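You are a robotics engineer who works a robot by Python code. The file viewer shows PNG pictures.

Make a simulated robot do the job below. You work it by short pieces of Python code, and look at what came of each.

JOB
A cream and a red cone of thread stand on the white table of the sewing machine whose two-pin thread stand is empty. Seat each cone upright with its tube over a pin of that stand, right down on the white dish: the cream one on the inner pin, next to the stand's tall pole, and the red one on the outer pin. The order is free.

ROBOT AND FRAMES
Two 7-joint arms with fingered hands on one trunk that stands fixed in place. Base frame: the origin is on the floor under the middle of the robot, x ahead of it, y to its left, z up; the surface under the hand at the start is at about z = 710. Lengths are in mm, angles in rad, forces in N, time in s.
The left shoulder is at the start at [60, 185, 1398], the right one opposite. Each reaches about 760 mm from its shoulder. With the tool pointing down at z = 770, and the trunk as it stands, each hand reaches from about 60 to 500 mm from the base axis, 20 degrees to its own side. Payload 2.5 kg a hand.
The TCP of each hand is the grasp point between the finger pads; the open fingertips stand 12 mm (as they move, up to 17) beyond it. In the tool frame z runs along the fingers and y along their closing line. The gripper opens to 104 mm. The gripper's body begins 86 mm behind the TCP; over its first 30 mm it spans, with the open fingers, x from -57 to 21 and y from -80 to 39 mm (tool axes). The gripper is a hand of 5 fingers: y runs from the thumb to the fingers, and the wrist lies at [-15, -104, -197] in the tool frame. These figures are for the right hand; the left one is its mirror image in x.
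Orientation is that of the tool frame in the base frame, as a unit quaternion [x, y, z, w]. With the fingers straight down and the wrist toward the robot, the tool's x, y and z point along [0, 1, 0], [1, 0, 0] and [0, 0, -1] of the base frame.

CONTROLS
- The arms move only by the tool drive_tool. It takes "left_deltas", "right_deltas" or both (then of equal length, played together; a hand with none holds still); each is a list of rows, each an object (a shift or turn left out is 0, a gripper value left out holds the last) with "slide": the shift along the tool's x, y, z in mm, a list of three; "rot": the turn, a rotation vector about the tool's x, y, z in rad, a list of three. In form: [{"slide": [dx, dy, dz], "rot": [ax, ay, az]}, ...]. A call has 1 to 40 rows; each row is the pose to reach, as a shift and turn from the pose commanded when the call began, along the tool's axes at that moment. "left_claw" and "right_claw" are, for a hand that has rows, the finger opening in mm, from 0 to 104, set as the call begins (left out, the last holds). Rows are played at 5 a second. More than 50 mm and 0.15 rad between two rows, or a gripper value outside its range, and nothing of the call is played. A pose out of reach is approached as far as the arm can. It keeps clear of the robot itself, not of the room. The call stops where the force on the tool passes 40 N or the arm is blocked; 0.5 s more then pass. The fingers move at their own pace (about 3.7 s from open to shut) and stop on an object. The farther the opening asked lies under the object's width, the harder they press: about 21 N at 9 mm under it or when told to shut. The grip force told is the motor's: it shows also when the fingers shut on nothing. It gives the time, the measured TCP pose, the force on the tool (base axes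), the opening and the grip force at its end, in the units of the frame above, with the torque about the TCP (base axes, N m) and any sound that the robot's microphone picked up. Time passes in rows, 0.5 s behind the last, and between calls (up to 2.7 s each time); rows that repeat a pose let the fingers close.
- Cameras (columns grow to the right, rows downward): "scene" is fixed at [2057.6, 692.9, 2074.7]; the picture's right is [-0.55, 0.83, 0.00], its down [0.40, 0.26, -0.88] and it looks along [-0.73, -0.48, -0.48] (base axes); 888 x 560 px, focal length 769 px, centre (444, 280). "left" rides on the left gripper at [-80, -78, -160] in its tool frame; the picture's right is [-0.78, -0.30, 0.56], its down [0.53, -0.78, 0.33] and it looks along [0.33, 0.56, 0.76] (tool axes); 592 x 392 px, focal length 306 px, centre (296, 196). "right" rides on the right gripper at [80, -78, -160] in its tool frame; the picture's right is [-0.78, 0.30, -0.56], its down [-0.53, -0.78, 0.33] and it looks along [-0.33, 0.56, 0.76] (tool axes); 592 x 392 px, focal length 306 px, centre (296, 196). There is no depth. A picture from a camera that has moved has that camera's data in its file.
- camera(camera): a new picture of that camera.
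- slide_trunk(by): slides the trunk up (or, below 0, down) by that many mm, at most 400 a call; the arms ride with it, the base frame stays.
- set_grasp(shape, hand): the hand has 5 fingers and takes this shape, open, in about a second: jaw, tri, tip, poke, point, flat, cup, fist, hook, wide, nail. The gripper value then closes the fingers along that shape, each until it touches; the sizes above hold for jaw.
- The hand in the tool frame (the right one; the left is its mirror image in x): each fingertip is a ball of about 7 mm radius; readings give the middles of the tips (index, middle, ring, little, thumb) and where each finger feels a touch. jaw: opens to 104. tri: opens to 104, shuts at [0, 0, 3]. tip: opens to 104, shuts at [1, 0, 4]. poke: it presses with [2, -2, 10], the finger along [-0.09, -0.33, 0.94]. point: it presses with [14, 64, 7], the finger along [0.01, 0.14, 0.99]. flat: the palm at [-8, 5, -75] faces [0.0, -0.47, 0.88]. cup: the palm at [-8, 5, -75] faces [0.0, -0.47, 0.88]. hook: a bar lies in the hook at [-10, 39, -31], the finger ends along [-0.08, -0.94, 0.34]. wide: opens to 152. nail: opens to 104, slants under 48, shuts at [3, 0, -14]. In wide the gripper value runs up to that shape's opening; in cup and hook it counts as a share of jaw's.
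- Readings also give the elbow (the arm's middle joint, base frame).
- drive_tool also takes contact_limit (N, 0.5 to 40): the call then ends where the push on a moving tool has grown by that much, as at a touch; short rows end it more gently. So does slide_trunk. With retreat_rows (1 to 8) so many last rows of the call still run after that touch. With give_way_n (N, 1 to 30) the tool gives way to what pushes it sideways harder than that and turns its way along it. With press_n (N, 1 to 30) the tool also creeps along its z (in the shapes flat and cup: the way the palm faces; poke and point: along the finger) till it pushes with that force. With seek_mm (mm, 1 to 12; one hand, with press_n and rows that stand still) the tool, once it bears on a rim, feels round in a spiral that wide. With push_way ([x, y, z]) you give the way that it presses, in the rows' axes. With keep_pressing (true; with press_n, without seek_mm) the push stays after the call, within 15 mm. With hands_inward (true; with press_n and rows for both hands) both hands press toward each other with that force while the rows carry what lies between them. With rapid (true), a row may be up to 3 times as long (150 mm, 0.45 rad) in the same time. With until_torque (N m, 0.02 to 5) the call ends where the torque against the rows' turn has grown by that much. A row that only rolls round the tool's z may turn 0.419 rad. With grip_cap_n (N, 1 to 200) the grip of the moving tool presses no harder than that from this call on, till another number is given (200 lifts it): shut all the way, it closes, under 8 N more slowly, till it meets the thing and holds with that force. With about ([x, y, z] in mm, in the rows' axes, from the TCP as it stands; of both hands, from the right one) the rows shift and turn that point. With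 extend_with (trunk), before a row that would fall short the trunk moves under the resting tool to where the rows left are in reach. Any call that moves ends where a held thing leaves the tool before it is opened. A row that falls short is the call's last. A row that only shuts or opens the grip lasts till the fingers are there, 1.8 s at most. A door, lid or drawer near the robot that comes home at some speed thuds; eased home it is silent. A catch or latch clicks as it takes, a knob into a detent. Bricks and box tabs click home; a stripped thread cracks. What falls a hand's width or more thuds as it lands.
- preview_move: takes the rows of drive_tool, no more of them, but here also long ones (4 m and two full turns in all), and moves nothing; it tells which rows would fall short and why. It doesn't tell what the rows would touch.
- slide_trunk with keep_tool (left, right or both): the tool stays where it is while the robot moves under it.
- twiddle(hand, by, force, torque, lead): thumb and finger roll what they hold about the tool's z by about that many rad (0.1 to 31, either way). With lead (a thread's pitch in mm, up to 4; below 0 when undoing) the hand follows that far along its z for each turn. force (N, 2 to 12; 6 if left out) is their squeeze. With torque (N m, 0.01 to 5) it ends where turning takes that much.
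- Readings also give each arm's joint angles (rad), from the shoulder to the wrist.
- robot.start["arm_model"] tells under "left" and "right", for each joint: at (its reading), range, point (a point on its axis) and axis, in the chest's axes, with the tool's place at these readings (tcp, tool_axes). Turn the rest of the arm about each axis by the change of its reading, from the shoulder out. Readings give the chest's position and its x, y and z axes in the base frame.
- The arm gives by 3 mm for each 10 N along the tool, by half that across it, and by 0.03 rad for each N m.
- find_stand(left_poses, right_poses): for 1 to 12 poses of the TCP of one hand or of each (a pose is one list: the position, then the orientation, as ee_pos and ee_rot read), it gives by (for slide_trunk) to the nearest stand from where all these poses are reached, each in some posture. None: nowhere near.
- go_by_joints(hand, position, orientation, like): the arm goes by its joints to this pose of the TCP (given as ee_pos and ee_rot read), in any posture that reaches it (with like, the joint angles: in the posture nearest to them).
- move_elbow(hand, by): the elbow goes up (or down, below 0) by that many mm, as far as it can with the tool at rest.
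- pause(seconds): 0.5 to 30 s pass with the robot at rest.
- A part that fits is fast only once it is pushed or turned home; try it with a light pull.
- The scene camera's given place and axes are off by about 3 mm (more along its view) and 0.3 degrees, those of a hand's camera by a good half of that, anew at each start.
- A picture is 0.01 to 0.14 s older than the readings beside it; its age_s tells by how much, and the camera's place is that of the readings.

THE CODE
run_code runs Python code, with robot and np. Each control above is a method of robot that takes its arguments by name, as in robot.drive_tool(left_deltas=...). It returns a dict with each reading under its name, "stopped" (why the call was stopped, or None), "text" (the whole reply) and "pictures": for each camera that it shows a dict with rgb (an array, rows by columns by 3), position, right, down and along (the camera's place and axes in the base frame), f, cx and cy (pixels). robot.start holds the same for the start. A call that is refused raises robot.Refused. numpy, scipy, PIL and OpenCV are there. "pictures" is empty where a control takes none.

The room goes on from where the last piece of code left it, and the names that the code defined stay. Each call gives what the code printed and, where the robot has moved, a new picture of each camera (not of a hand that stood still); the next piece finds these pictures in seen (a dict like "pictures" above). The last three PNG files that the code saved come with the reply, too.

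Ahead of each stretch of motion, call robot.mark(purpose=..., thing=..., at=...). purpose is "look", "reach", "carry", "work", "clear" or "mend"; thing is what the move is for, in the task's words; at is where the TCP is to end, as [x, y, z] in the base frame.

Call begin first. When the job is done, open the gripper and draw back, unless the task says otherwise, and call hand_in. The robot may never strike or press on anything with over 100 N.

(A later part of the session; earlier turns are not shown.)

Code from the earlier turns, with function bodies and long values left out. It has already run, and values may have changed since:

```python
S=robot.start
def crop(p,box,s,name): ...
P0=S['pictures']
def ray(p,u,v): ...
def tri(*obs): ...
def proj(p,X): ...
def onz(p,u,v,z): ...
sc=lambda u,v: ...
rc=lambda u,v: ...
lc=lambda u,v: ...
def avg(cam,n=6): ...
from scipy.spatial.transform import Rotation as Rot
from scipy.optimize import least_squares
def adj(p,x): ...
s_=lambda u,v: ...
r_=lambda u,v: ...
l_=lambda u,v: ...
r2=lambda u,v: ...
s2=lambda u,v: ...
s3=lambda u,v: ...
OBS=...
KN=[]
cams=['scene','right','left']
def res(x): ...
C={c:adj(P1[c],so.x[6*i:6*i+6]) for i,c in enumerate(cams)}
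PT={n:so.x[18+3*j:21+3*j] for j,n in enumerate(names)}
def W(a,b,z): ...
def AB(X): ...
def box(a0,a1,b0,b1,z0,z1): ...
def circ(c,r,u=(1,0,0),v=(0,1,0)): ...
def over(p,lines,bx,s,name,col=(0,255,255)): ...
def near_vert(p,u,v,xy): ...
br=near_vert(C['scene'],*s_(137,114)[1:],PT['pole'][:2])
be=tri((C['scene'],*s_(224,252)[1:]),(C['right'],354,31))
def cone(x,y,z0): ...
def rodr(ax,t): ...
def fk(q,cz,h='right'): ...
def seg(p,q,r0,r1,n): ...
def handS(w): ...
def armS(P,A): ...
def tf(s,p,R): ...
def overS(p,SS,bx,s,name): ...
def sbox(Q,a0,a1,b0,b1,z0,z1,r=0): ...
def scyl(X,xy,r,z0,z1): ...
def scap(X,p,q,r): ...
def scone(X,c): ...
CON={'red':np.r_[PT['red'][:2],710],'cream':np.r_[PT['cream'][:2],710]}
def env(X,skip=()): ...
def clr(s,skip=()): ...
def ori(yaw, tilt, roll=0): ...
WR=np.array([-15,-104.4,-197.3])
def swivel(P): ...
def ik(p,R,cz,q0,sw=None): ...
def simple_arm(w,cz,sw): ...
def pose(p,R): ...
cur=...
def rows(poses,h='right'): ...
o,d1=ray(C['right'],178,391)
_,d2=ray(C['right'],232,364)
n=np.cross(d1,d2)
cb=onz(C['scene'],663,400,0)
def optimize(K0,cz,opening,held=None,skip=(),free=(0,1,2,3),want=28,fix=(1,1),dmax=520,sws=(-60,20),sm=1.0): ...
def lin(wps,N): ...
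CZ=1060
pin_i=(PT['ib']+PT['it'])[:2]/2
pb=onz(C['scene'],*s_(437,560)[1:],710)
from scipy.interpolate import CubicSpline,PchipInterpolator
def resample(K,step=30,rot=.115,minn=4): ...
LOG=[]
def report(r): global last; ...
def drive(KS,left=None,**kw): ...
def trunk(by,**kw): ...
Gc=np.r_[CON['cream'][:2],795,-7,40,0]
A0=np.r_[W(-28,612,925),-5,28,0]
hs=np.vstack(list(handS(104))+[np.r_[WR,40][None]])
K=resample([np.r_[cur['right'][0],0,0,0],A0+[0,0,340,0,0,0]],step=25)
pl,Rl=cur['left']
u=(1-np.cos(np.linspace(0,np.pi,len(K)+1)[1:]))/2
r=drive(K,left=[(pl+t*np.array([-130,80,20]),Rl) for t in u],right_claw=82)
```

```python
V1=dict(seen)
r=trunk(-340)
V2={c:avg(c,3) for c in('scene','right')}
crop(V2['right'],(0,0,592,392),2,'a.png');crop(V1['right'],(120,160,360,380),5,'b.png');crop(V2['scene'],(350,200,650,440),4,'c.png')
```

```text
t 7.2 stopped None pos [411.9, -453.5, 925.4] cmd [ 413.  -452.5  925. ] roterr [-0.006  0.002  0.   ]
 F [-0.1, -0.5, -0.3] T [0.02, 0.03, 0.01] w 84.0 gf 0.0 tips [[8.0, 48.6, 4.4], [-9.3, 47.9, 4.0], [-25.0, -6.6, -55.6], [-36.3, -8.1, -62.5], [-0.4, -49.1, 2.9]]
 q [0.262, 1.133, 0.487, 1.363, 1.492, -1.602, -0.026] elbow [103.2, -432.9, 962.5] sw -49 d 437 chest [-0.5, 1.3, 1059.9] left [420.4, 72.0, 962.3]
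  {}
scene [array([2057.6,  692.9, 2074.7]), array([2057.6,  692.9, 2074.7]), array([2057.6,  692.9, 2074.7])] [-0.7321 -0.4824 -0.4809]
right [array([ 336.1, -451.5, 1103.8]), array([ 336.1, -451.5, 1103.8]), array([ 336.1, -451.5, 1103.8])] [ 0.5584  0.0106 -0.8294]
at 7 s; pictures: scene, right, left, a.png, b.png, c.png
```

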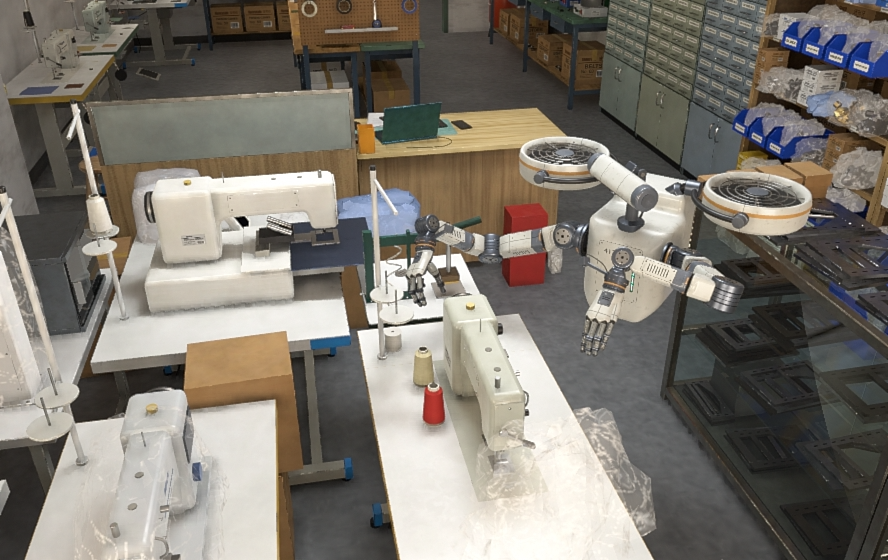

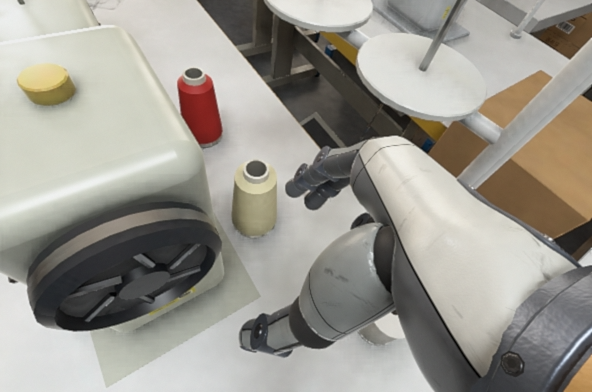

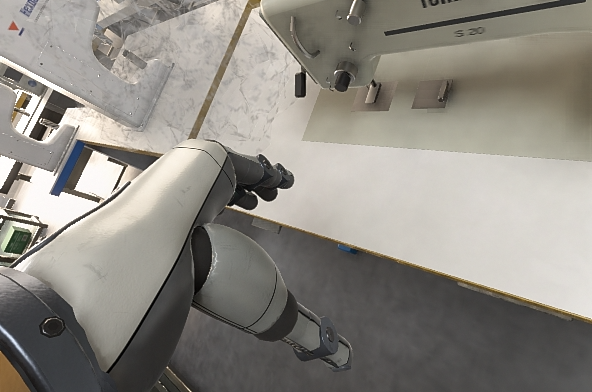

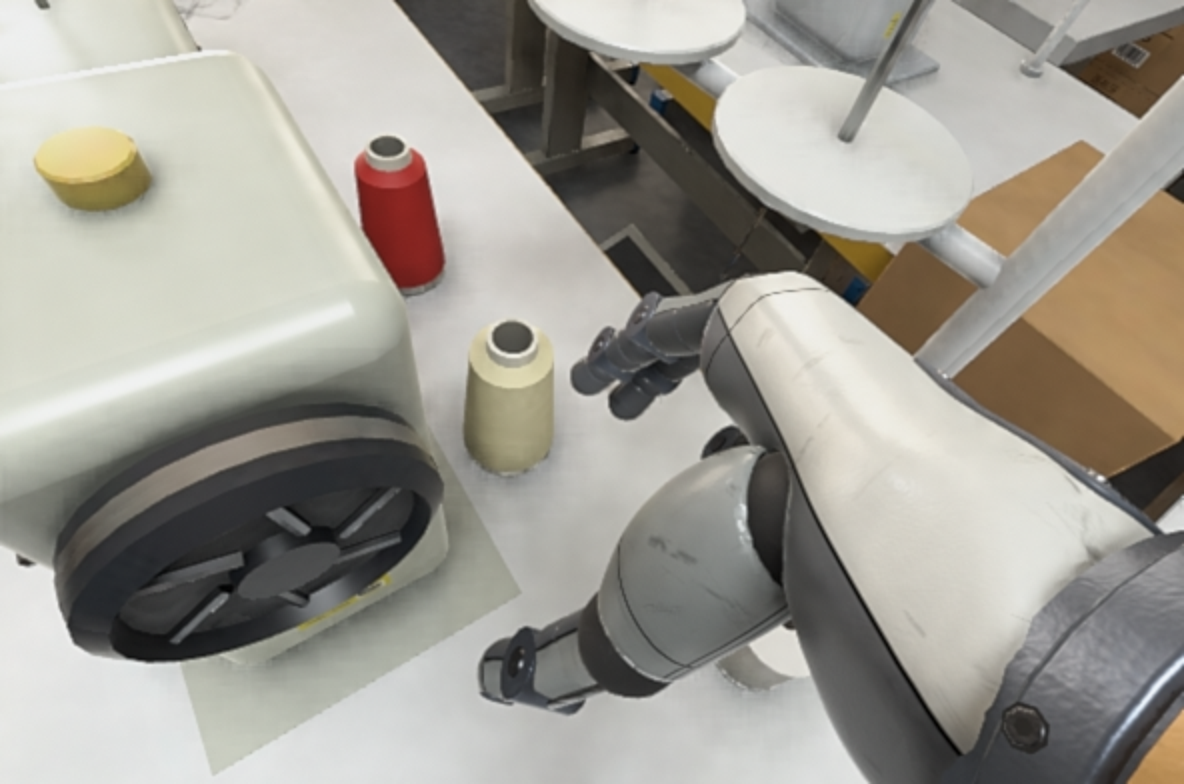

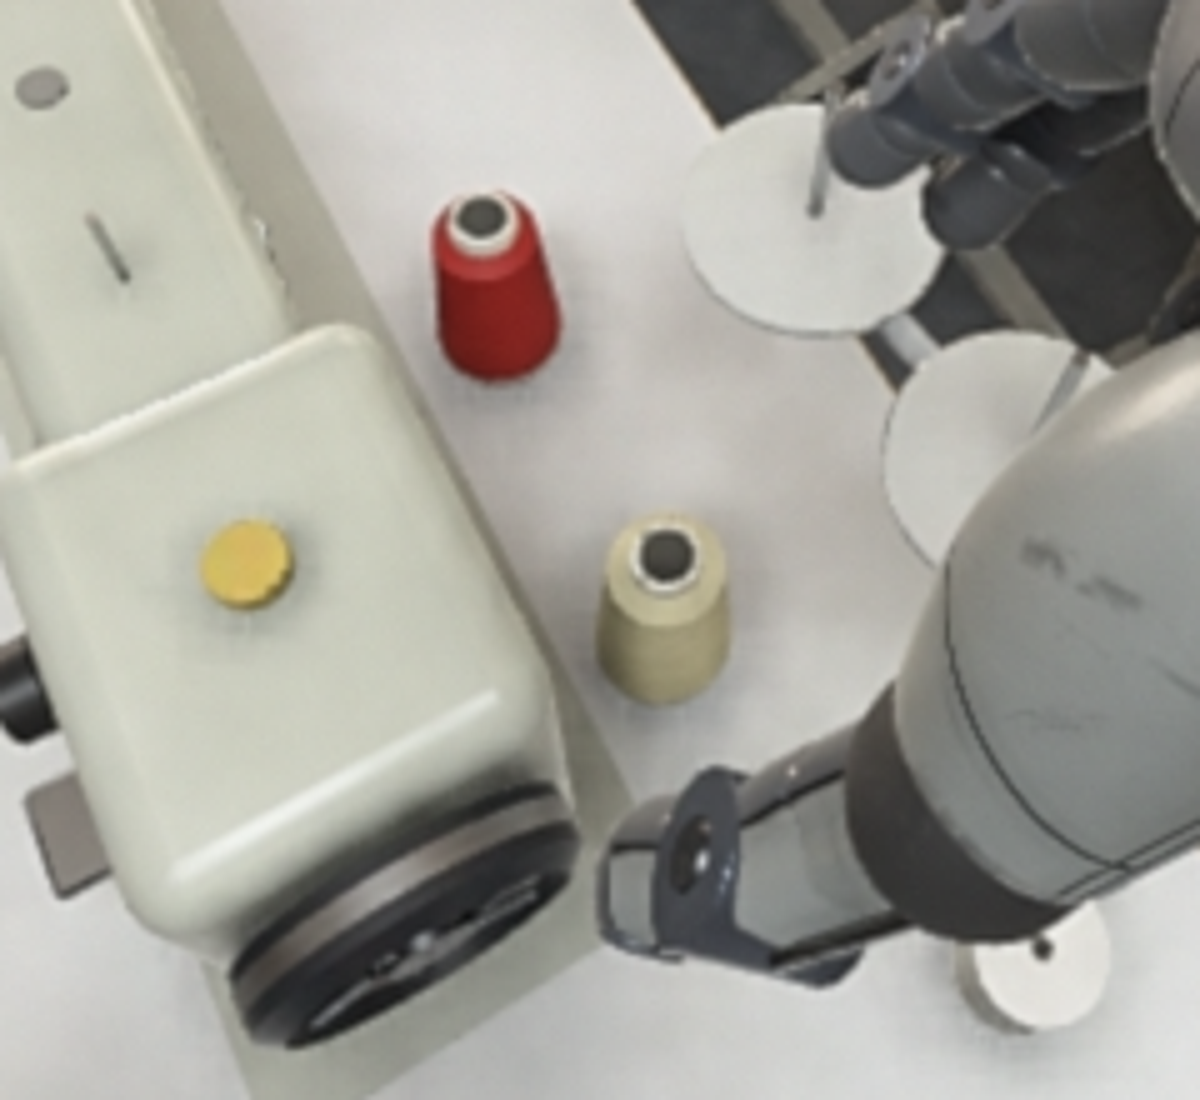

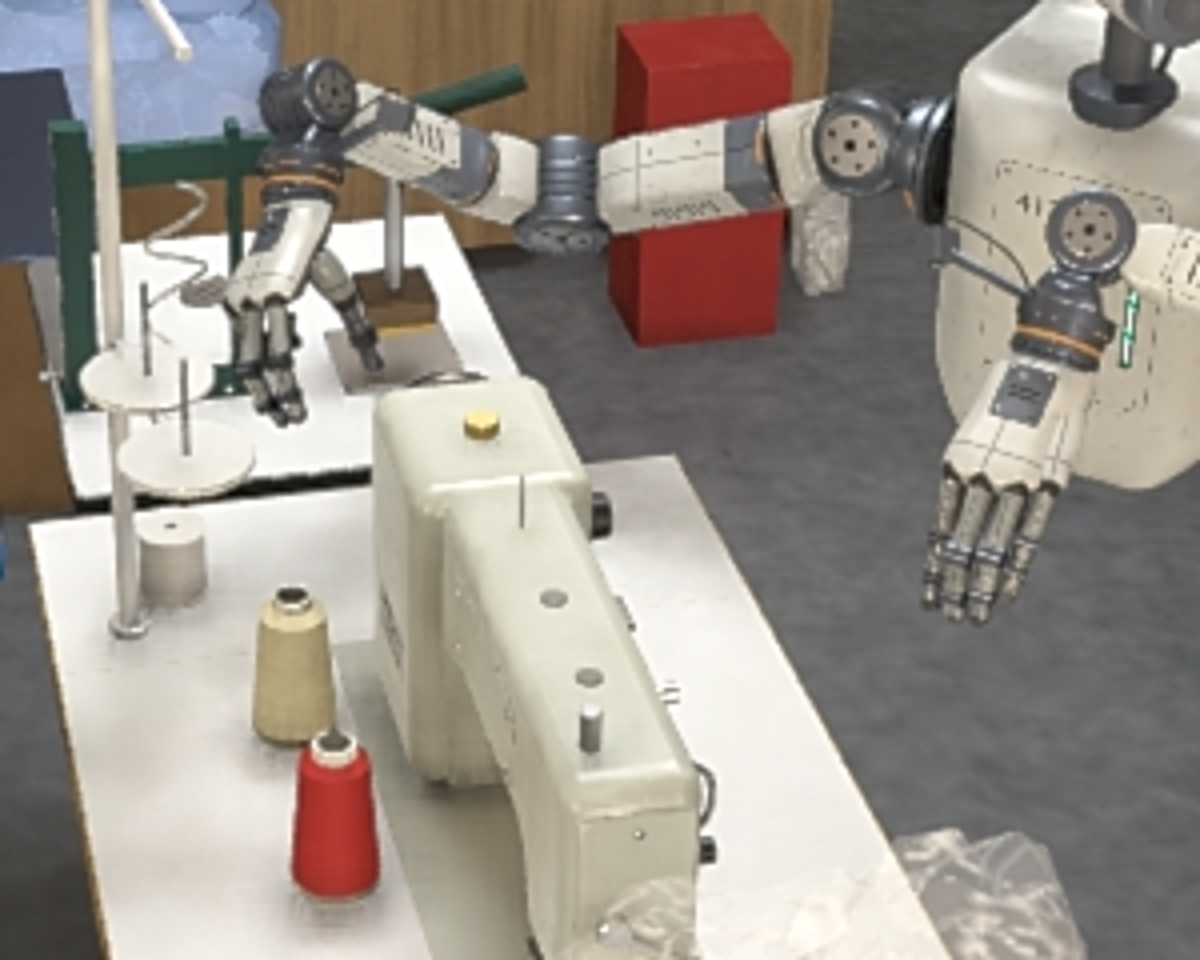

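```python
VW={'scene':('scene',P0['scene']),'right':('right',P0['right']),'left':('left',P0['left']),'r1':('right',V1['right']),'r2':('right',V2['right']),'l1':('left',V1['left'])}
a1=lambda u,v:('r1',120+u/5,160+v/5);a2=lambda u,v:('r2',u/2,v/2)
OBS['red']+=[a1(481,215),a2(387,147),('l1',539.5,98.5)];OBS['cream']+=[a1(666,553),a2(512,336)]
OBS['gold']+=[a1(245,563),a2(86,152)];OBS['ib']+=[a2(845,136)];OBS['ob']+=[a1(816,211)];OBS['spool']+=[a1(1043,948)]
OBS['mpb']+=[a1(125,278)];OBS['mpt']+=[a1(92,217)];OBS['c1']+=[a1(42,88),('l1',487.5,128)];OBS['it']+=[a1(1084,352)]
OBS['bed1']=[r2(761,947),a2(521,593)];OBS['bed2']=[r2(298,1107),a2(213,775)]
def adjc(p,x):
    B=np.array([p['right'],p['down'],p['along']]).T;return adj(p,np.r_[B@x[:3],B@x[3:]])
def BA():
    global C,PT,MNT
    names=list(OBS);vs=list(VW);nv=len(vs);o=18+6*nv
    X0=np.concatenate([np.zeros(o)]+[tri(*[(VW[c][1],u,v) for c,u,v in OBS[n]])[0] for n in names])
    def cs(x): return {v:adjc(VW[v][1],x[6*cams.index(VW[v][0]):][:6]+x[18+6*i:24+6*i]) for i,v in enumerate(vs)}
    def res(x):
        C=cs(x);r=[]
        for i,k in enumerate([1,.55,.55]): r+=list(x[6*i:6*i+3]/(3*k))+list(x[6*i+3:6*i+6]/(.0045*k))
        for i,v in enumerate(vs):
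            k=.01 if v=='scene' else 1;r+=list(x[18+6*i:21+6*i]/(.7*k))+list(x[21+6*i:24+6*i]/(.0015*k))
        for j,n in enumerate(names):
            for c,u,v in OBS[n]: r+=list((proj(C[c],x[o+3*j:o+3+3*j])-[u,v])/.4)
        for X,(c,u,v) in KN: r+=list((proj(C[c],X)-[u,v])/.8)
        return np.array(r)
    so=least_squares(res,X0,loss='soft_l1',f_scale=2,x_scale='jac');C=cs(so.x);MNT={c:so.x[6*i:6*i+6] for i,c in enumerate(cams)}
    PT={n:so.x[o+3*j:o+3+3*j] for j,n in enumerate(names)};print(so.cost,MNT['right'].round(4))
    for n in names: print(n,PT[n].round(1),AB(PT[n]).round(1))
np.set_printoptions(suppress=True)
BA()
L=box(44,196,462,596,710,960)+[circ(W(a,529,895),57,W(0,1,0),(0,0,1)) for a in(6,44)]
L+=cone(*PT['red'][:2],711)+cone(*PT['cream'][:2],711)+[circ(PT[n],50) for n in('ob','ib')]+[[br,be[0]],circ(PT['spool'],27),[PT['pole'],PT['pole']+[0,0,400]]]
over(C['r2'],L[:-3]+L[-1:],(0,0,592,392),2,'a.png');over(C['r1'],L,(0,0,592,392),2,'b.png');over(C['r2'],L[:-3],(150,50,310,250),6,'c.png')
```

```text
18.13210130247746 [-0.4063  0.7395  1.7437  0.0016  0.0028  0.0008]
red [ 673.1 -270.6  828.9] [284.6 667.3 828.9]
cream [ 543.4 -396.8  829.1] [103.7 664.8 829.1]
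ob [ 625.7 -425.   979.7] [142.  743.  979.7]
ot [ 625.3 -425.3 1055.4] [ 141.4  742.9 1055.4]
ib [ 552.6 -514.1  981.6] [ 27.2 754.2 981.6]
it [ 552.9 -514.6 1055.4] [  27.1  754.8 1055.4]
pole [ 510.5 -578.   714.5] [-47.7 769.7 714.5]
spool [ 445.6 -583.3  771. ] [-97.3 727.6 771. ]
gold [ 460.4 -288.9  971.9] [121.3 529.8 971.9]
mpt [ 545.6 -203.9  996.4] [241.6 530.  996.4]
mpb [ 545.2 -203.7  955.9] [241.5 529.6 955.9]
c1 [ 608.8 -140.3  957.2] [331.3 529.7 957.2]
c2 [671.8 -76.3 957.2] [421.1 528.9 957.2]
bed1 [ 440.5 -436.6  710.3] [  2.7 620.2 710.3]
bed2 [ 313.3 -311.   711.5] [  1.6 441.4 711.5]
at 7 s; pictures: a.png, b.png, c.png
```

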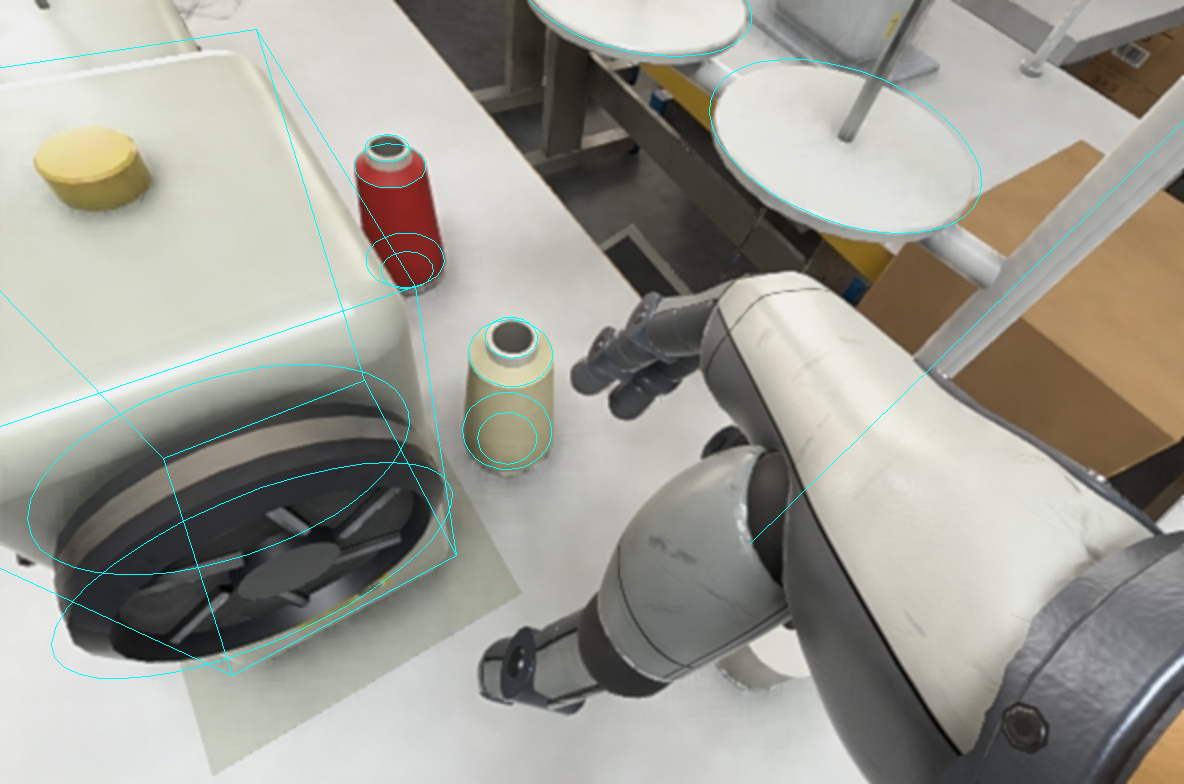

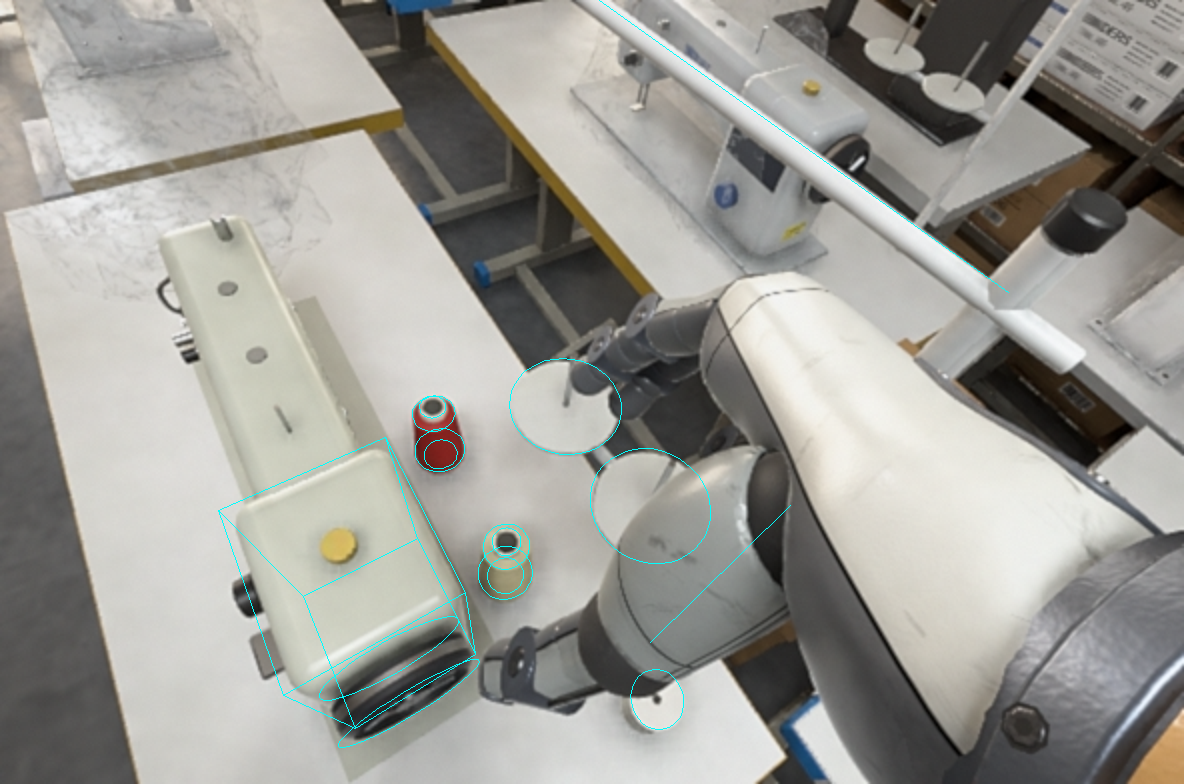

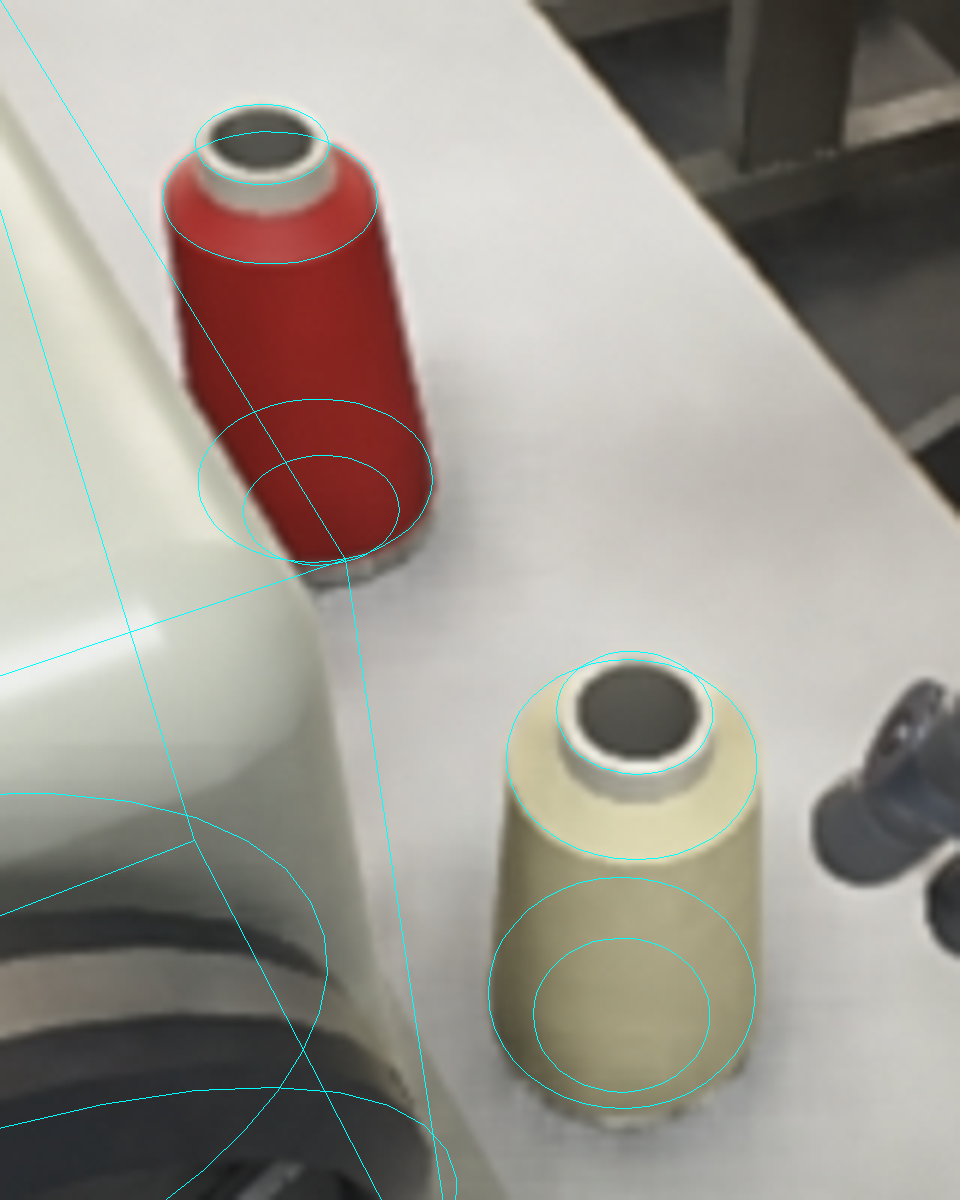

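```python
def handS(w):
    o=w/2+7;k=(104-w)/104
    body=seg((-15,-82,-168),(-15,-62,-141),33,34,3)
    for x in(3,-16,-36): body+=seg((x*.8-3,-45,-118),(x,5,-72),20,18,4)
    body+=seg((15,-70,-152),(80,-80,-163),7,7,5)+[np.r_[82,-81,-165,19]]
    body+=seg((2,-45,-100),(2,-48+10*k,-65),19,15,3)
    f=seg((1,-50+14*k,-50),(0,-o,2),11,8,5)
    for x,xt,zt in[(12,8,4),(-8,-9,4)]:
        m=(x,48-14*k,-40+zt*.5);f+=seg((x,14,-68),m,10,10,3)+seg(m,(xt,o,zt),10,8,4)[1:]
    for x,dz in[(-27,0),(-43,-8)]: f+=[np.r_[x,y,z+dz,10] for y,z in[(14,-68),(24,-50),(30,-30),(18,-27),(5,-30),(-6,-50)]]
    return np.array(body),np.array(f)
CON={'red':np.r_[PT['red'][:2],710],'cream':np.r_[PT['cream'][:2],710]}
pin_i=(PT['ib']+PT['it'])[:2]/2;pin_o=(PT['ob']+PT['ot'])[:2]/2
env0=env;BONUS={}
def env(X,skip=()):
    d=env0(X,skip)
    for k,v in BONUS.items():
        if k in d:d[k]=d[k]+v
    return d
def at(c,*a): return np.r_[np.array(c)-ori(*a)@[0,0,3.5],a]
Gc=at(np.r_[CON['cream'][:2],793],-7,40,0)
BONUS={'cream':18}
KA=optimize(lin([A0,np.r_[W(25,655,865),-7,35,0],np.r_[W(75,675,833),-7,40,0],Gc],14),1059,82,free=(0,1,2,3,4),want=35)
BONUS={'pole':12,'pi':15,'table':30}
Hc=at(np.r_[pin_i,1055+83+16],-135,40,0)
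KC=optimize(lin([Gc,np.r_[W(95,670,850),-35,40,0],np.r_[W(85,660,920),-60,40,0],np.r_[W(70,650,1050),-90,40,0],np.r_[W(55,675,1150),-120,40,0],Hc],24),1059,52,held=85,skip=('cream',),want=32,sm=.7)
q=np.array(last['right_joint angles'])
for k in list(KA[::3])+list(KC[::2]):
    q,e=ik(k[:3],ori(*k[3:]),1059,q);_,_,P,A=fk(q,1059);print(q.round(2),round(e,1),round(swivel(P)),clr(armS(P,A))[:2])
print(robot.preview_move(right_deltas=rows([(k[:3],ori(*k[3:])) for k in list(KA[1:])+list(KC[1:])]))['text'])
```

```text
[-28. 612. 925.] [-5. 28.  0.] (43.0, 'di', 37) 437
[-20. 621. 913.] [-5. 29.  0.] (37.2, 'di', 37) 445
[-12. 630. 901.] [-5. 30.  0.] (34.6, 'di', 31) 454
[ -4. 639. 889.] [-6. 31.  0.] (34.1, 'di', 30) 463
[  5. 647. 878.] [-6. 32.  0.] (31.3, 'wheel', 28) 472
[ 15. 655. 867.] [-6. 33.  0.] (32.0, 'di', 6) 480
[ 25. 661. 857.] [-7. 34.  0.] (32.9, 'pole', 47) 487
[ 36. 667. 847.] [-7. 35.  0.] (32.4, 'pole', 47) 495
[ 47. 672. 838.] [-7. 36.  0.] (34.6, 'pole', 13) 501
[ 58. 675. 829.] [-7. 37.  0.] (33.3, 'di', 2) 506
[ 69. 676. 821.] [-7. 38.  0.] (30.8, 'cream', 34) 510
[ 80. 675. 812.] [-7. 38.  0.] (30.8, 'cream', 34) 512
[ 91. 672. 804.] [-7. 39.  0.] (29.1, 'col', 28) 512
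[102. 666. 796.] [-7. 40.  0.] (23.5, 'col', 28) 511
[102. 666. 796.] [-7. 40.  0.] (29.7, 'table', 72) 511
[101. 668. 815.] [-14.  40.   0.] (34.9, 'col', 28) 489
[101. 671. 833.] [-20.  40.   0.] (33.1, 'di', 2) 468
[103. 676. 848.] [-28.  40.   0.] (34.2, 'di', 2) 449
[105. 681. 862.] [-37.  40.   0.] (29.4, 'di', 5) 430
[107. 683. 880.] [-47.  40.   0.] (21.9, 'di', 6) 406
[106. 676. 912.] [-60.  40.   0.] (16.0, 'di', 30) 376
[ 98. 655. 953.] [-73.  40.   0.] (18.7, 'do', 34) 346
[ 93. 651. 974.] [-80.  40.   0.] (24.4, 'col', 75) 343
[ 89. 652. 986.] [-85.  40.   0.] (25.3, 'col', 75) 346
[ 85. 653. 996.] [-87.  40.   0.] (26.3, 'col', 75) 349
[  81.  654. 1008.] [-89.  40.   0.] (27.1, 'col', 75) 352
[  77.  654. 1024.] [-90.  40.   0.] (27.4, 'col', 75) 357
[  73.  654. 1042.] [-92.  40.   0.] (29.8, 'di', 80) 362
[  69.  654. 1061.] [-95.  40.   0.] (28.7, 'di', 78) 371
[  66.  657. 1081.] [-99.  40.   0.] (33.1, 'di', 79) 384
[  62.  661. 1099.] [-103.   40.    0.] (43.0, 'di', 79) 399
[  59.  667. 1116.] [-107.   40.    0.] (54.9, 'di', 79) 417
[  55.  675. 1131.] [-111.   40.    0.] (66.4, 'di', 79) 436
[  50.  685. 1142.] [-116.   40.    0.] (57.0, 'pi', 79) 456
[  44.  698. 1149.] [-120.   40.    0.] (46.2, 'pi', 79) 476
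[  38.  713. 1154.] [-125.   40.    0.] (35.0, 'pi', 79) 497
[  32.  731. 1156.] [-130.   40.    0.] (27.3, 'pi', 79) 520
[  27.  752. 1157.] [-135.   40.    0.] (26.2, 'bar', 20) 548
[ 0.27  1.13  0.48  1.36  1.5  -1.6  -0.02] 0.0 -49 (181.9, 'pole')
[ 0.45  1.06  0.29  1.18  1.44 -1.53 -0.11] 0.0 -51 (146.2, 'pole')
[ 0.63  0.96  0.16  0.97  1.38 -1.46 -0.2 ] 0.0 -56 (107.5, 'di')
[ 0.77  0.86  0.08  0.77  1.33 -1.4  -0.28] 0.0 -60 (70.1, 'di')
[ 0.8   0.78  0.06  0.69  1.31 -1.33 -0.32] 0.0 -63 (47.3, 'di')
[ 0.77  0.76  0.06  0.71  1.32 -1.31 -0.3 ] 0.0 -63 (45.4, 'di')
[ 0.56  0.78  0.17  1.14  1.19 -1.23  0.15] 0.0 -60 (64.8, 'wheel')
[ 0.48  0.75  0.22  1.41  0.9  -1.2   0.6 ] 0.0 -61 (49.4, 'wheel')
[ 0.52  0.66  0.19  1.72  0.42 -1.44  1.14] 0.0 -65 (33.4, 'wheel')
[ 0.72  0.62  0.05  1.89  0.09 -1.84  1.44] 0.0 -66 (36.0, 'wheel')
[ 0.82  0.61 -0.02  1.86 -0.   -1.93  1.49] 0.0 -66 (35.6, 'wheel')
[ 0.93  0.51  0.03  1.82 -0.16 -2.    1.36] 0.0 -74 (37.7, 'col')
[ 1.09  0.31  0.15  1.75 -0.52 -2.    1.13] 0.0 -89 (1.2, 'knobs')
[ 1.25  0.26  0.12  1.59 -0.7  -2.    1.14] 0.0 -92 (29.2, 'knobs')
[ 1.41  0.27  0.06  1.37 -0.81 -1.99  1.26] 0.0 -91 (58.1, 'col')
[ 1.55  0.28  0.02  1.08 -0.88 -1.93  1.43] 0.0 -91 (90.1, 'col')
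[ 1.78  0.29 -0.01  0.56 -0.94 -1.8   1.72] 0.0 -93 (119.7, 'bar')
right hand would fall short: row 36 (row 36: the arm is stretched; short by 12.0 mm and 0.052 rad; the last pose is in reach with the trunk moved by 50.0 mm; with extend_with the robot looks for a place from which the rows are in reach)
right fingertips at the last pose, as now bent (base frame): [[522.0, -554.0, 1157.0], [513.0, -545.0, 1147.0], [516.0, -470.0, 1181.0], [508.0, -460.0, 1180.0], [586.0, -481.0, 1153.0]]
at 7 s; pictures: scene
```

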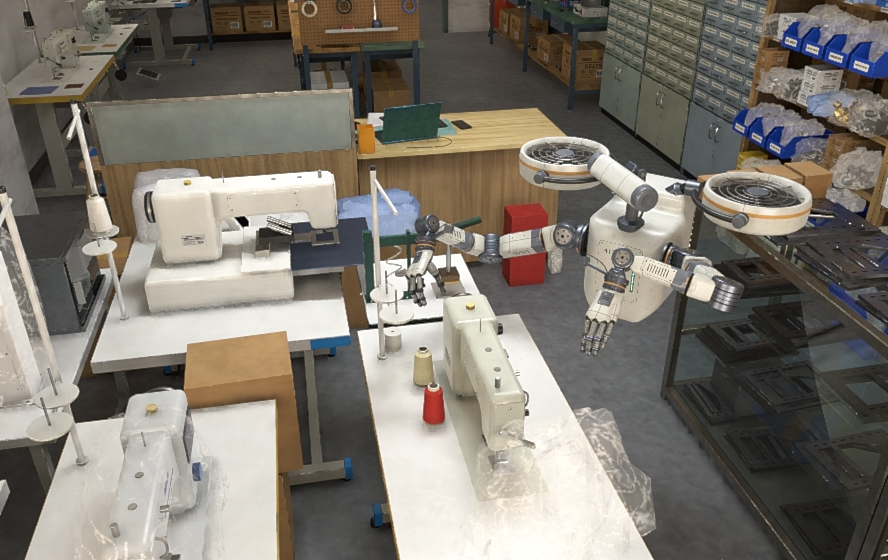

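```python
BONUS={}
for w in(52,72):
    hs=np.vstack(list(handS(w))+[np.r_[WR,40][None]])
    for y in range(-80,-140,-10):
        k=at(np.r_[pin_i,1063],y,40,0);R=ori(*k[3:]);print(w,y,clr(tf(hs,k[:3],R),('pi','di')),clr(tf(hs,k[:3]+[0,0,90],R),('pi','di','pole')),round(np.linalg.norm(k[:3]+[0,0,90]+R@WR-[60,-185,1059])))
BONUS={'pole':12,'pi':15,'table':30}
Hc=at(np.r_[pin_i,1055+83+15],-114,40,0)
KC=optimize(lin([Gc,np.r_[W(60,665,840),-20,40,0],np.r_[W(20,645,910),-40,40,0],np.r_[W(15,640,1040),-75,40,0],np.r_[W(35,665,1145),-100,40,0],Hc],24),1059,52,held=85,skip=('cream',),want=34,sm=1,sws=(-20,30))
q=np.array(last['right_joint angles'])
for k in list(KA[::3])+list(KC[1::2]):
    q,e=ik(k[:3],ori(*k[3:]),1059,q,sw=20);_,_,P,A=fk(q,1059);print(q.round(2),round(e,1),round(swivel(P)),clr(armS(P,A))[:2],P[3].round())
```

```text
52 -80 (4.5, 'pole', 37) (69.1, 'bar', 5) 482
52 -90 (4.5, 'pole', 37) (69.5, 'bar', 20) 481
52 -100 (9.1, 'pole', 37) (62.6, 'bar', 20) 486
52 -110 (13.3, 'pole', 31) (53.7, 'bar', 20) 497
52 -120 (17.5, 'pole', 31) (43.1, 'bar', 20) 514
52 -130 (22.4, 'pole', 32) (31.5, 'bar', 20) 535
72 -80 (3.0, 'pole', 37) (69.1, 'bar', 5) 482
72 -90 (2.1, 'pole', 37) (69.5, 'bar', 20) 481
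72 -100 (6.4, 'pole', 37) (62.6, 'bar', 20) 486
72 -110 (10.6, 'pole', 31) (53.7, 'bar', 20) 497
72 -120 (13.8, 'pole', 32) (43.1, 'bar', 20) 514
72 -130 (15.0, 'pole', 34) (31.5, 'bar', 20) 535
[102. 666. 796.] [-7. 40.  0.] (29.7, 'table', 72) 511
[ 83. 665. 810.] [-12.  40.   0.] (32.7, 'col', 28) 491
[ 64. 664. 824.] [-18.  40.   0.] (30.9, 'col', 28) 471
[ 46. 662. 839.] [-23.  40.   0.] (33.0, 'col', 28) 452
[ 29. 661. 854.] [-28.  40.   0.] (34.4, 'wheel', 25) 434
[ 13. 658. 870.] [-34.  40.   0.] (31.8, 'wheel', 26) 417
[ -1. 656. 887.] [-39.  40.   0.] (30.6, 'wheel', 28) 400
[-12. 653. 905.] [-44.  40.   0.] (29.1, 'di', 31) 384
[-21. 651. 925.] [-49.  40.   0.] (31.0, 'di', 31) 370
[-28. 650. 945.] [-54.  40.   0.] (32.5, 'di', 33) 359
[-32. 649. 966.] [-58.  40.   0.] (32.7, 'di', 34) 350
[-34. 650. 988.] [-63.  40.   0.] (37.0, 'di', 34) 344
[ -35.  651. 1009.] [-68.  40.   0.] (40.9, 'di', 80) 342
[ -34.  653. 1031.] [-72.  40.   0.] (37.1, 'di', 80) 344
[ -32.  657. 1051.] [-77.  40.   0.] (32.6, 'di', 72) 349
[ -28.  661. 1071.] [-81.  40.   0.] (30.3, 'di', 72) 357
[ -23.  668. 1090.] [-85.  40.   0.] (35.1, 'di', 72) 369
[ -17.  676. 1107.] [-89.  40.   0.] (44.6, 'di', 72) 384
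[ -11.  685. 1122.] [-94.  40.   0.] (53.1, 'pole', 34) 401
[  -4.  696. 1134.] [-98.  40.   0.] (46.4, 'pole', 34) 419
[   3.  708. 1145.] [-102.   40.    0.] (38.3, 'pi', 72) 439
[  11.  721. 1152.] [-106.   40.    0.] (30.3, 'pi', 72) 460
[  19.  736. 1156.] [-110.   40.    0.] (27.2, 'pi', 72) 482
[  26.  752. 1156.] [-114.   40.    0.] (26.7, 'pole', 31) 503
[-1.14  1.49  1.31  1.36  2.07 -1.16 -0.12] 0.6 -9 (181.0, 'pole') [  60. -456. 1053.]
[-0.46  1.76  0.16  1.18  2.62 -0.92 -0.42] 0.0 20 (143.2, 'pole') [ 102. -449. 1099.]
[-1.14  1.85  0.71  0.98  2.81 -0.91 -0.53] 0.6 26 (106.3, 'di') [ 145. -441. 1081.]
[-1.14  1.9   0.63  1.07  2.85 -0.72 -0.48] 23.3 30 (82.5, 'di') [ 156. -437. 1085.]
[-1.14  1.94  0.59  1.19  2.85 -0.56 -0.41] 40.5 33 (70.7, 'wheel') [ 166. -432. 1089.]
[-1.14  1.89  0.6   1.21  2.85 -0.53 -0.38] 26.8 31 (74.0, 'wheel') [ 154. -437. 1084.]
[-1.14  1.72  0.75  1.26  2.64 -0.54 -0.19] 0.1 21 (106.1, 'wheel') [ 116. -450. 1068.]
[-1.14  1.49  1.01  1.49  1.95 -0.58  0.44] 0.4 4 (125.2, 'wheel') [  60. -455. 1047.]
[-1.14  1.35  1.19  1.68  1.53 -0.71  0.89] 0.4 -5 (144.3, 'wheel') [  26. -452. 1035.]
[-1.14  1.3   1.35  1.81  1.3  -0.89  1.21] 0.4 -12 (163.3, 'wheel') [  13. -450. 1033.]
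[-1.14  1.33  1.49  1.88  1.16 -1.1   1.45] 0.5 -17 (184.4, 'wheel') [  20. -452. 1039.]
[-1.14  1.43  1.62  1.89  1.08 -1.33  1.63] 0.6 -20 (208.2, 'wheel') [  44. -455. 1053.]
[ 0.32  2.14 -0.21  1.82  1.38 -1.    1.98] 0.0 20 (234.0, 'wheel') [  35. -415. 1200.]
[ 0.07  2.16  0.1   1.68  1.38 -1.2   2.07] 0.0 20 (219.3, 'bar') [  69. -408. 1212.]
[-0.21  2.21  0.41  1.47  1.35 -1.37  2.12] 0.0 20 (194.1, 'bar') [ 113. -397. 1218.]
[-0.5   2.3   0.68  1.2   1.29 -1.49  2.14] 0.0 20 (162.7, 'bar') [ 164. -378. 1218.]
[-0.78  2.46  0.89  0.8   1.22 -1.55  2.09] 0.0 20 (123.8, 'bar') [ 223. -343. 1206.]
at 7 s; pictures: none, as the robot has not moved
```

```python
Gc=at(np.r_[CON['cream'][:2],793],-9,45,0)
BONUS={'cream':18}
KA=optimize(lin([A0,np.r_[W(25,660,860),-7,38,0],np.r_[W(72,677,820),-9,43,0],Gc],12),1059,82,free=(0,1,2,3,4),want=35)
BONUS={'pole':12,'pi':15,'table':30}
Hc=at(np.r_[pin_i,1055+83+15],-120,45,0)
KC=optimize(np.vstack([Gc,lin([Gc+np.r_[W(-3,0,14),-3,0,0],np.r_[W(55,663,842),-20,45,0],np.r_[W(-10,650,910),-45,45,0],np.r_[W(-25,650,1040),-80,45,0],np.r_[W(5,685,1140),-105,45,0],Hc],23)]),1059,52,held=85,skip=('cream',),want=34,sm=1,sws=(-60,-30),fix=(2,1))
q=np.array(last['right_joint angles'])
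for i,k in enumerate(list(KA)+list(KC)):
    q,e=ik(k[:3],ori(*k[3:]),1059,q);_,_,P,A=fk(q,1059)
    if i%2:print(q.round(2),round(e,1),round(swivel(P)),clr(armS(P,A))[:2],P[3].round())
print(robot.preview_move(right_deltas=rows([(k[:3],ori(*k[3:])) for k in list(KA[1:])+list(KC[1:])]))['text'])
```

```text
[-28. 612. 925.] [-5. 28.  0.] (43.0, 'di', 37) 437
[-18. 623. 911.] [-5. 30.  0.] (36.6, 'di', 37) 448
[ -9. 633. 897.] [-5. 31.  0.] (34.2, 'di', 31) 459
[  2. 643. 884.] [-6. 33.  0.] (31.6, 'wheel', 28) 470
[ 13. 652. 871.] [-6. 34.  0.] (31.1, 'wheel', 28) 480
[ 25. 660. 859.] [-6. 36.  0.] (32.8, 'pole', 47) 490
[ 37. 667. 848.] [-7. 37.  0.] (32.2, 'pole', 47) 498
[ 50. 672. 837.] [-7. 39.  0.] (34.2, 'pole', 13) 506
[ 63. 674. 827.] [-8. 40.  0.] (32.2, 'cream', 34) 511
[ 76. 675. 816.] [-8. 42.  0.] (30.0, 'cream', 34) 515
[ 89. 672. 806.] [-9. 43.  0.] (28.4, 'col', 28) 516
[102. 666. 795.] [-9. 45.  0.] (22.6, 'col', 28) 515
[102. 666. 795.] [-9. 45.  0.] (29.5, 'table', 72) 515
[ 99. 666. 809.] [-12.  45.   0.] (33.8, 'col', 28) 502
[ 91. 666. 822.] [-16.  45.   0.] (32.9, 'col', 28) 488
[ 79. 666. 834.] [-20.  45.   0.] (31.9, 'col', 28) 473
[ 64. 666. 846.] [-24.  45.   0.] (30.8, 'col', 28) 457
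[ 48. 665. 858.] [-29.  45.   0.] (31.9, 'col', 28) 439
[ 31. 663. 871.] [-34.  45.   0.] (32.2, 'wheel', 25) 422
[ 15. 660. 885.] [-40.  45.   0.] (30.3, 'wheel', 26) 404
[  0. 657. 900.] [-45.  45.   0.] (28.8, 'di', 31) 386
[-12. 654. 918.] [-50.  45.   0.] (28.8, 'di', 31) 368
[-22. 652. 938.] [-56.  45.   0.] (31.7, 'di', 33) 354
[-29. 651. 960.] [-61.  45.   0.] (31.4, 'di', 34) 342
[-33. 651. 982.] [-66.  45.   0.] (36.4, 'di', 34) 333
[ -36.  652. 1005.] [-71.  45.   0.] (40.6, 'di', 81) 329
[ -36.  655. 1029.] [-76.  45.   0.] (37.0, 'di', 80) 330
[ -34.  659. 1051.] [-81.  45.   0.] (32.1, 'di', 72) 335
[ -31.  665. 1073.] [-86.  45.   0.] (30.0, 'di', 72) 345
[ -26.  672. 1093.] [-91.  45.   0.] (36.2, 'di', 72) 360
[ -20.  682. 1111.] [-96.  45.   0.] (47.7, 'di', 72) 377
[ -12.  693. 1127.] [-101.   45.    0.] (46.7, 'pole', 34) 398
[  -4.  706. 1140.] [-106.   45.    0.] (39.0, 'pole', 34) 421
[   6.  720. 1149.] [-110.   45.    0.] (30.4, 'pi', 72) 445
[  16.  735. 1155.] [-115.   45.    0.] (26.1, 'pi', 72) 471
[  27.  752. 1155.] [-120.   45.    0.] (27.2, 'pi', 80) 498
[ 0.34  1.11  0.39  1.29  1.49 -1.56 -0.05] 0.0 -49 (167.9, 'pole') [ 115. -431.  959.]
[ 0.49  1.05  0.25  1.12  1.46 -1.51 -0.13] 0.0 -51 (139.2, 'pole') [ 139. -421.  953.]
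[ 0.64  0.97  0.15  0.95  1.42 -1.47 -0.2 ] 0.0 -55 (109.7, 'di') [ 165. -409.  950.]
[ 0.75  0.89  0.08  0.78  1.38 -1.42 -0.27] 0.0 -59 (80.8, 'di') [ 189. -396.  950.]
[ 0.81  0.82  0.06  0.65  1.37 -1.36 -0.32] 0.0 -62 (60.6, 'di') [ 206. -384.  948.]
[ 0.77  0.76  0.08  0.66  1.39 -1.3  -0.31] 0.0 -63 (55.6, 'di') [ 210. -372.  933.]
[ 0.68  0.78  0.12  0.82  1.38 -1.28 -0.17] 0.0 -61 (60.3, 'di') [ 194. -377.  923.]
[ 0.48  0.83  0.22  1.1   1.36 -1.23  0.08] 0.0 -57 (88.6, 'di') [ 160. -388.  910.]
[ 0.28  0.87  0.39  1.35  1.28 -1.19  0.33] 0.0 -54 (105.3, 'wheel') [ 124. -396.  902.]
[ 0.11  0.87  0.58  1.57  1.15 -1.22  0.59] 0.0 -54 (124.7, 'wheel') [  95. -398.  896.]
[ 0.03  0.86  0.71  1.76  1.   -1.3   0.84] 0.0 -56 (143.7, 'wheel') [  80. -398.  893.]
[ 0.04  0.91  0.75  1.9   0.86 -1.43  1.09] 0.0 -57 (163.3, 'wheel') [  81. -406.  905.]
[ 0.13  1.04  0.69  1.96  0.77 -1.57  1.35] 0.0 -53 (179.6, 'wheel') [  91. -424.  936.]
[ 0.28  1.27  0.46  1.93  0.76 -1.65  1.64] 0.0 -42 (198.6, 'wheel') [  97. -445.  995.]
[ 0.05  1.78  0.4   1.81  1.03 -1.47  2.07] 0.0 -7 (236.9, 'wheel') [  75. -448. 1123.]
[-0.21  2.07  0.5   1.6   1.16 -1.45  2.25] 0.0 11 (209.3, 'bar') [ 106. -417. 1191.]
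[-0.44  2.31  0.57  1.31  1.27 -1.47  2.33] 0.0 24 (172.6, 'bar') [ 155. -378. 1223.]
[-0.71  2.53  0.62  0.87  1.36 -1.49  2.31] 0.0 34 (127.8, 'bar') [ 220. -331. 1221.]
every row is in reach
right fingertips at the last pose, as now bent (base frame): [[533.0, -560.0, 1157.0], [522.0, -554.0, 1145.0], [504.0, -480.0, 1175.0], [493.0, -473.0, 1172.0], [576.0, -473.0, 1152.0]]
at 7 s; pictures: scene
```

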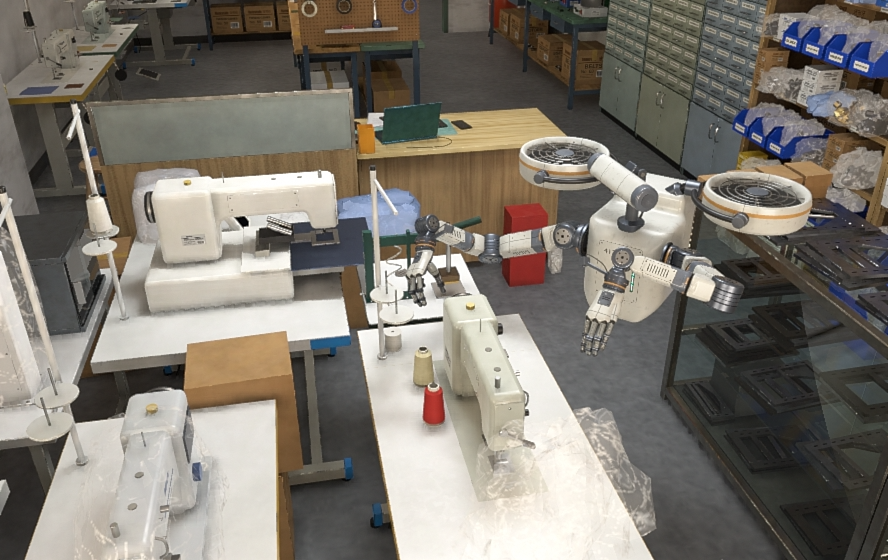

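```python
BONUS={}
robot.mark(purpose='reach',thing='cream cone of thread',at=[float(x) for x in Gc[:3]])
r=drive(resample(KA,step=22))
def look():
    global V
    V={c:adjc(robot.camera(camera=c)['pictures'][c],MNT[c]) for c in('scene','right')};return V
look()
L=cone(*CON['cream'][:2],711)
over(V['right'],L,(140,80,440,392),3,'a.png');over(V['scene'],L,(350,250,530,430),6,'b.png')
R=Rot.from_quat(r['right_ee_rot']).as_matrix();print((np.array(r['right_fingertips'])@R.T+r['right_ee_pos']-CON['cream']).round(1))
```

```text
t 10.1 stopped None pos [539.9, -400.1, 793.7] cmd [ 543.  -399.2  795.5] roterr [-0.005  0.001  0.001]
 F [-0.1, 0.1, 0.5] T [0.02, 0.0, 0.0] w 84.0 gf 0.1 tips [[8.0, 48.6, 4.4], [-9.3, 47.9, 4.0], [-25.0, -6.6, -55.6], [-36.3, -8.1, -62.5], [-0.4, -49.1, 2.9]]
 q [0.773, 0.768, 0.065, 0.639, 1.403, -1.297, -0.325] elbow [208.8, -371.9, 935.4] sw -62 d 516 chest [-0.5, 1.3, 1059.9] left [420.2, 72.2, 960.8]
  {"right joints allow a turn about the tool's z of": [1.396, -0.175]}
[[ 45.9  -2.2  86.2]
 [ 43.2 -14.6  74.3]
 [-18.8 -58.5 105.6]
 [-22.3 -71.  102.6]
 [-51.7   6.   81.4]]
at 10 s; pictures: scene, right, a.png, b.png
```

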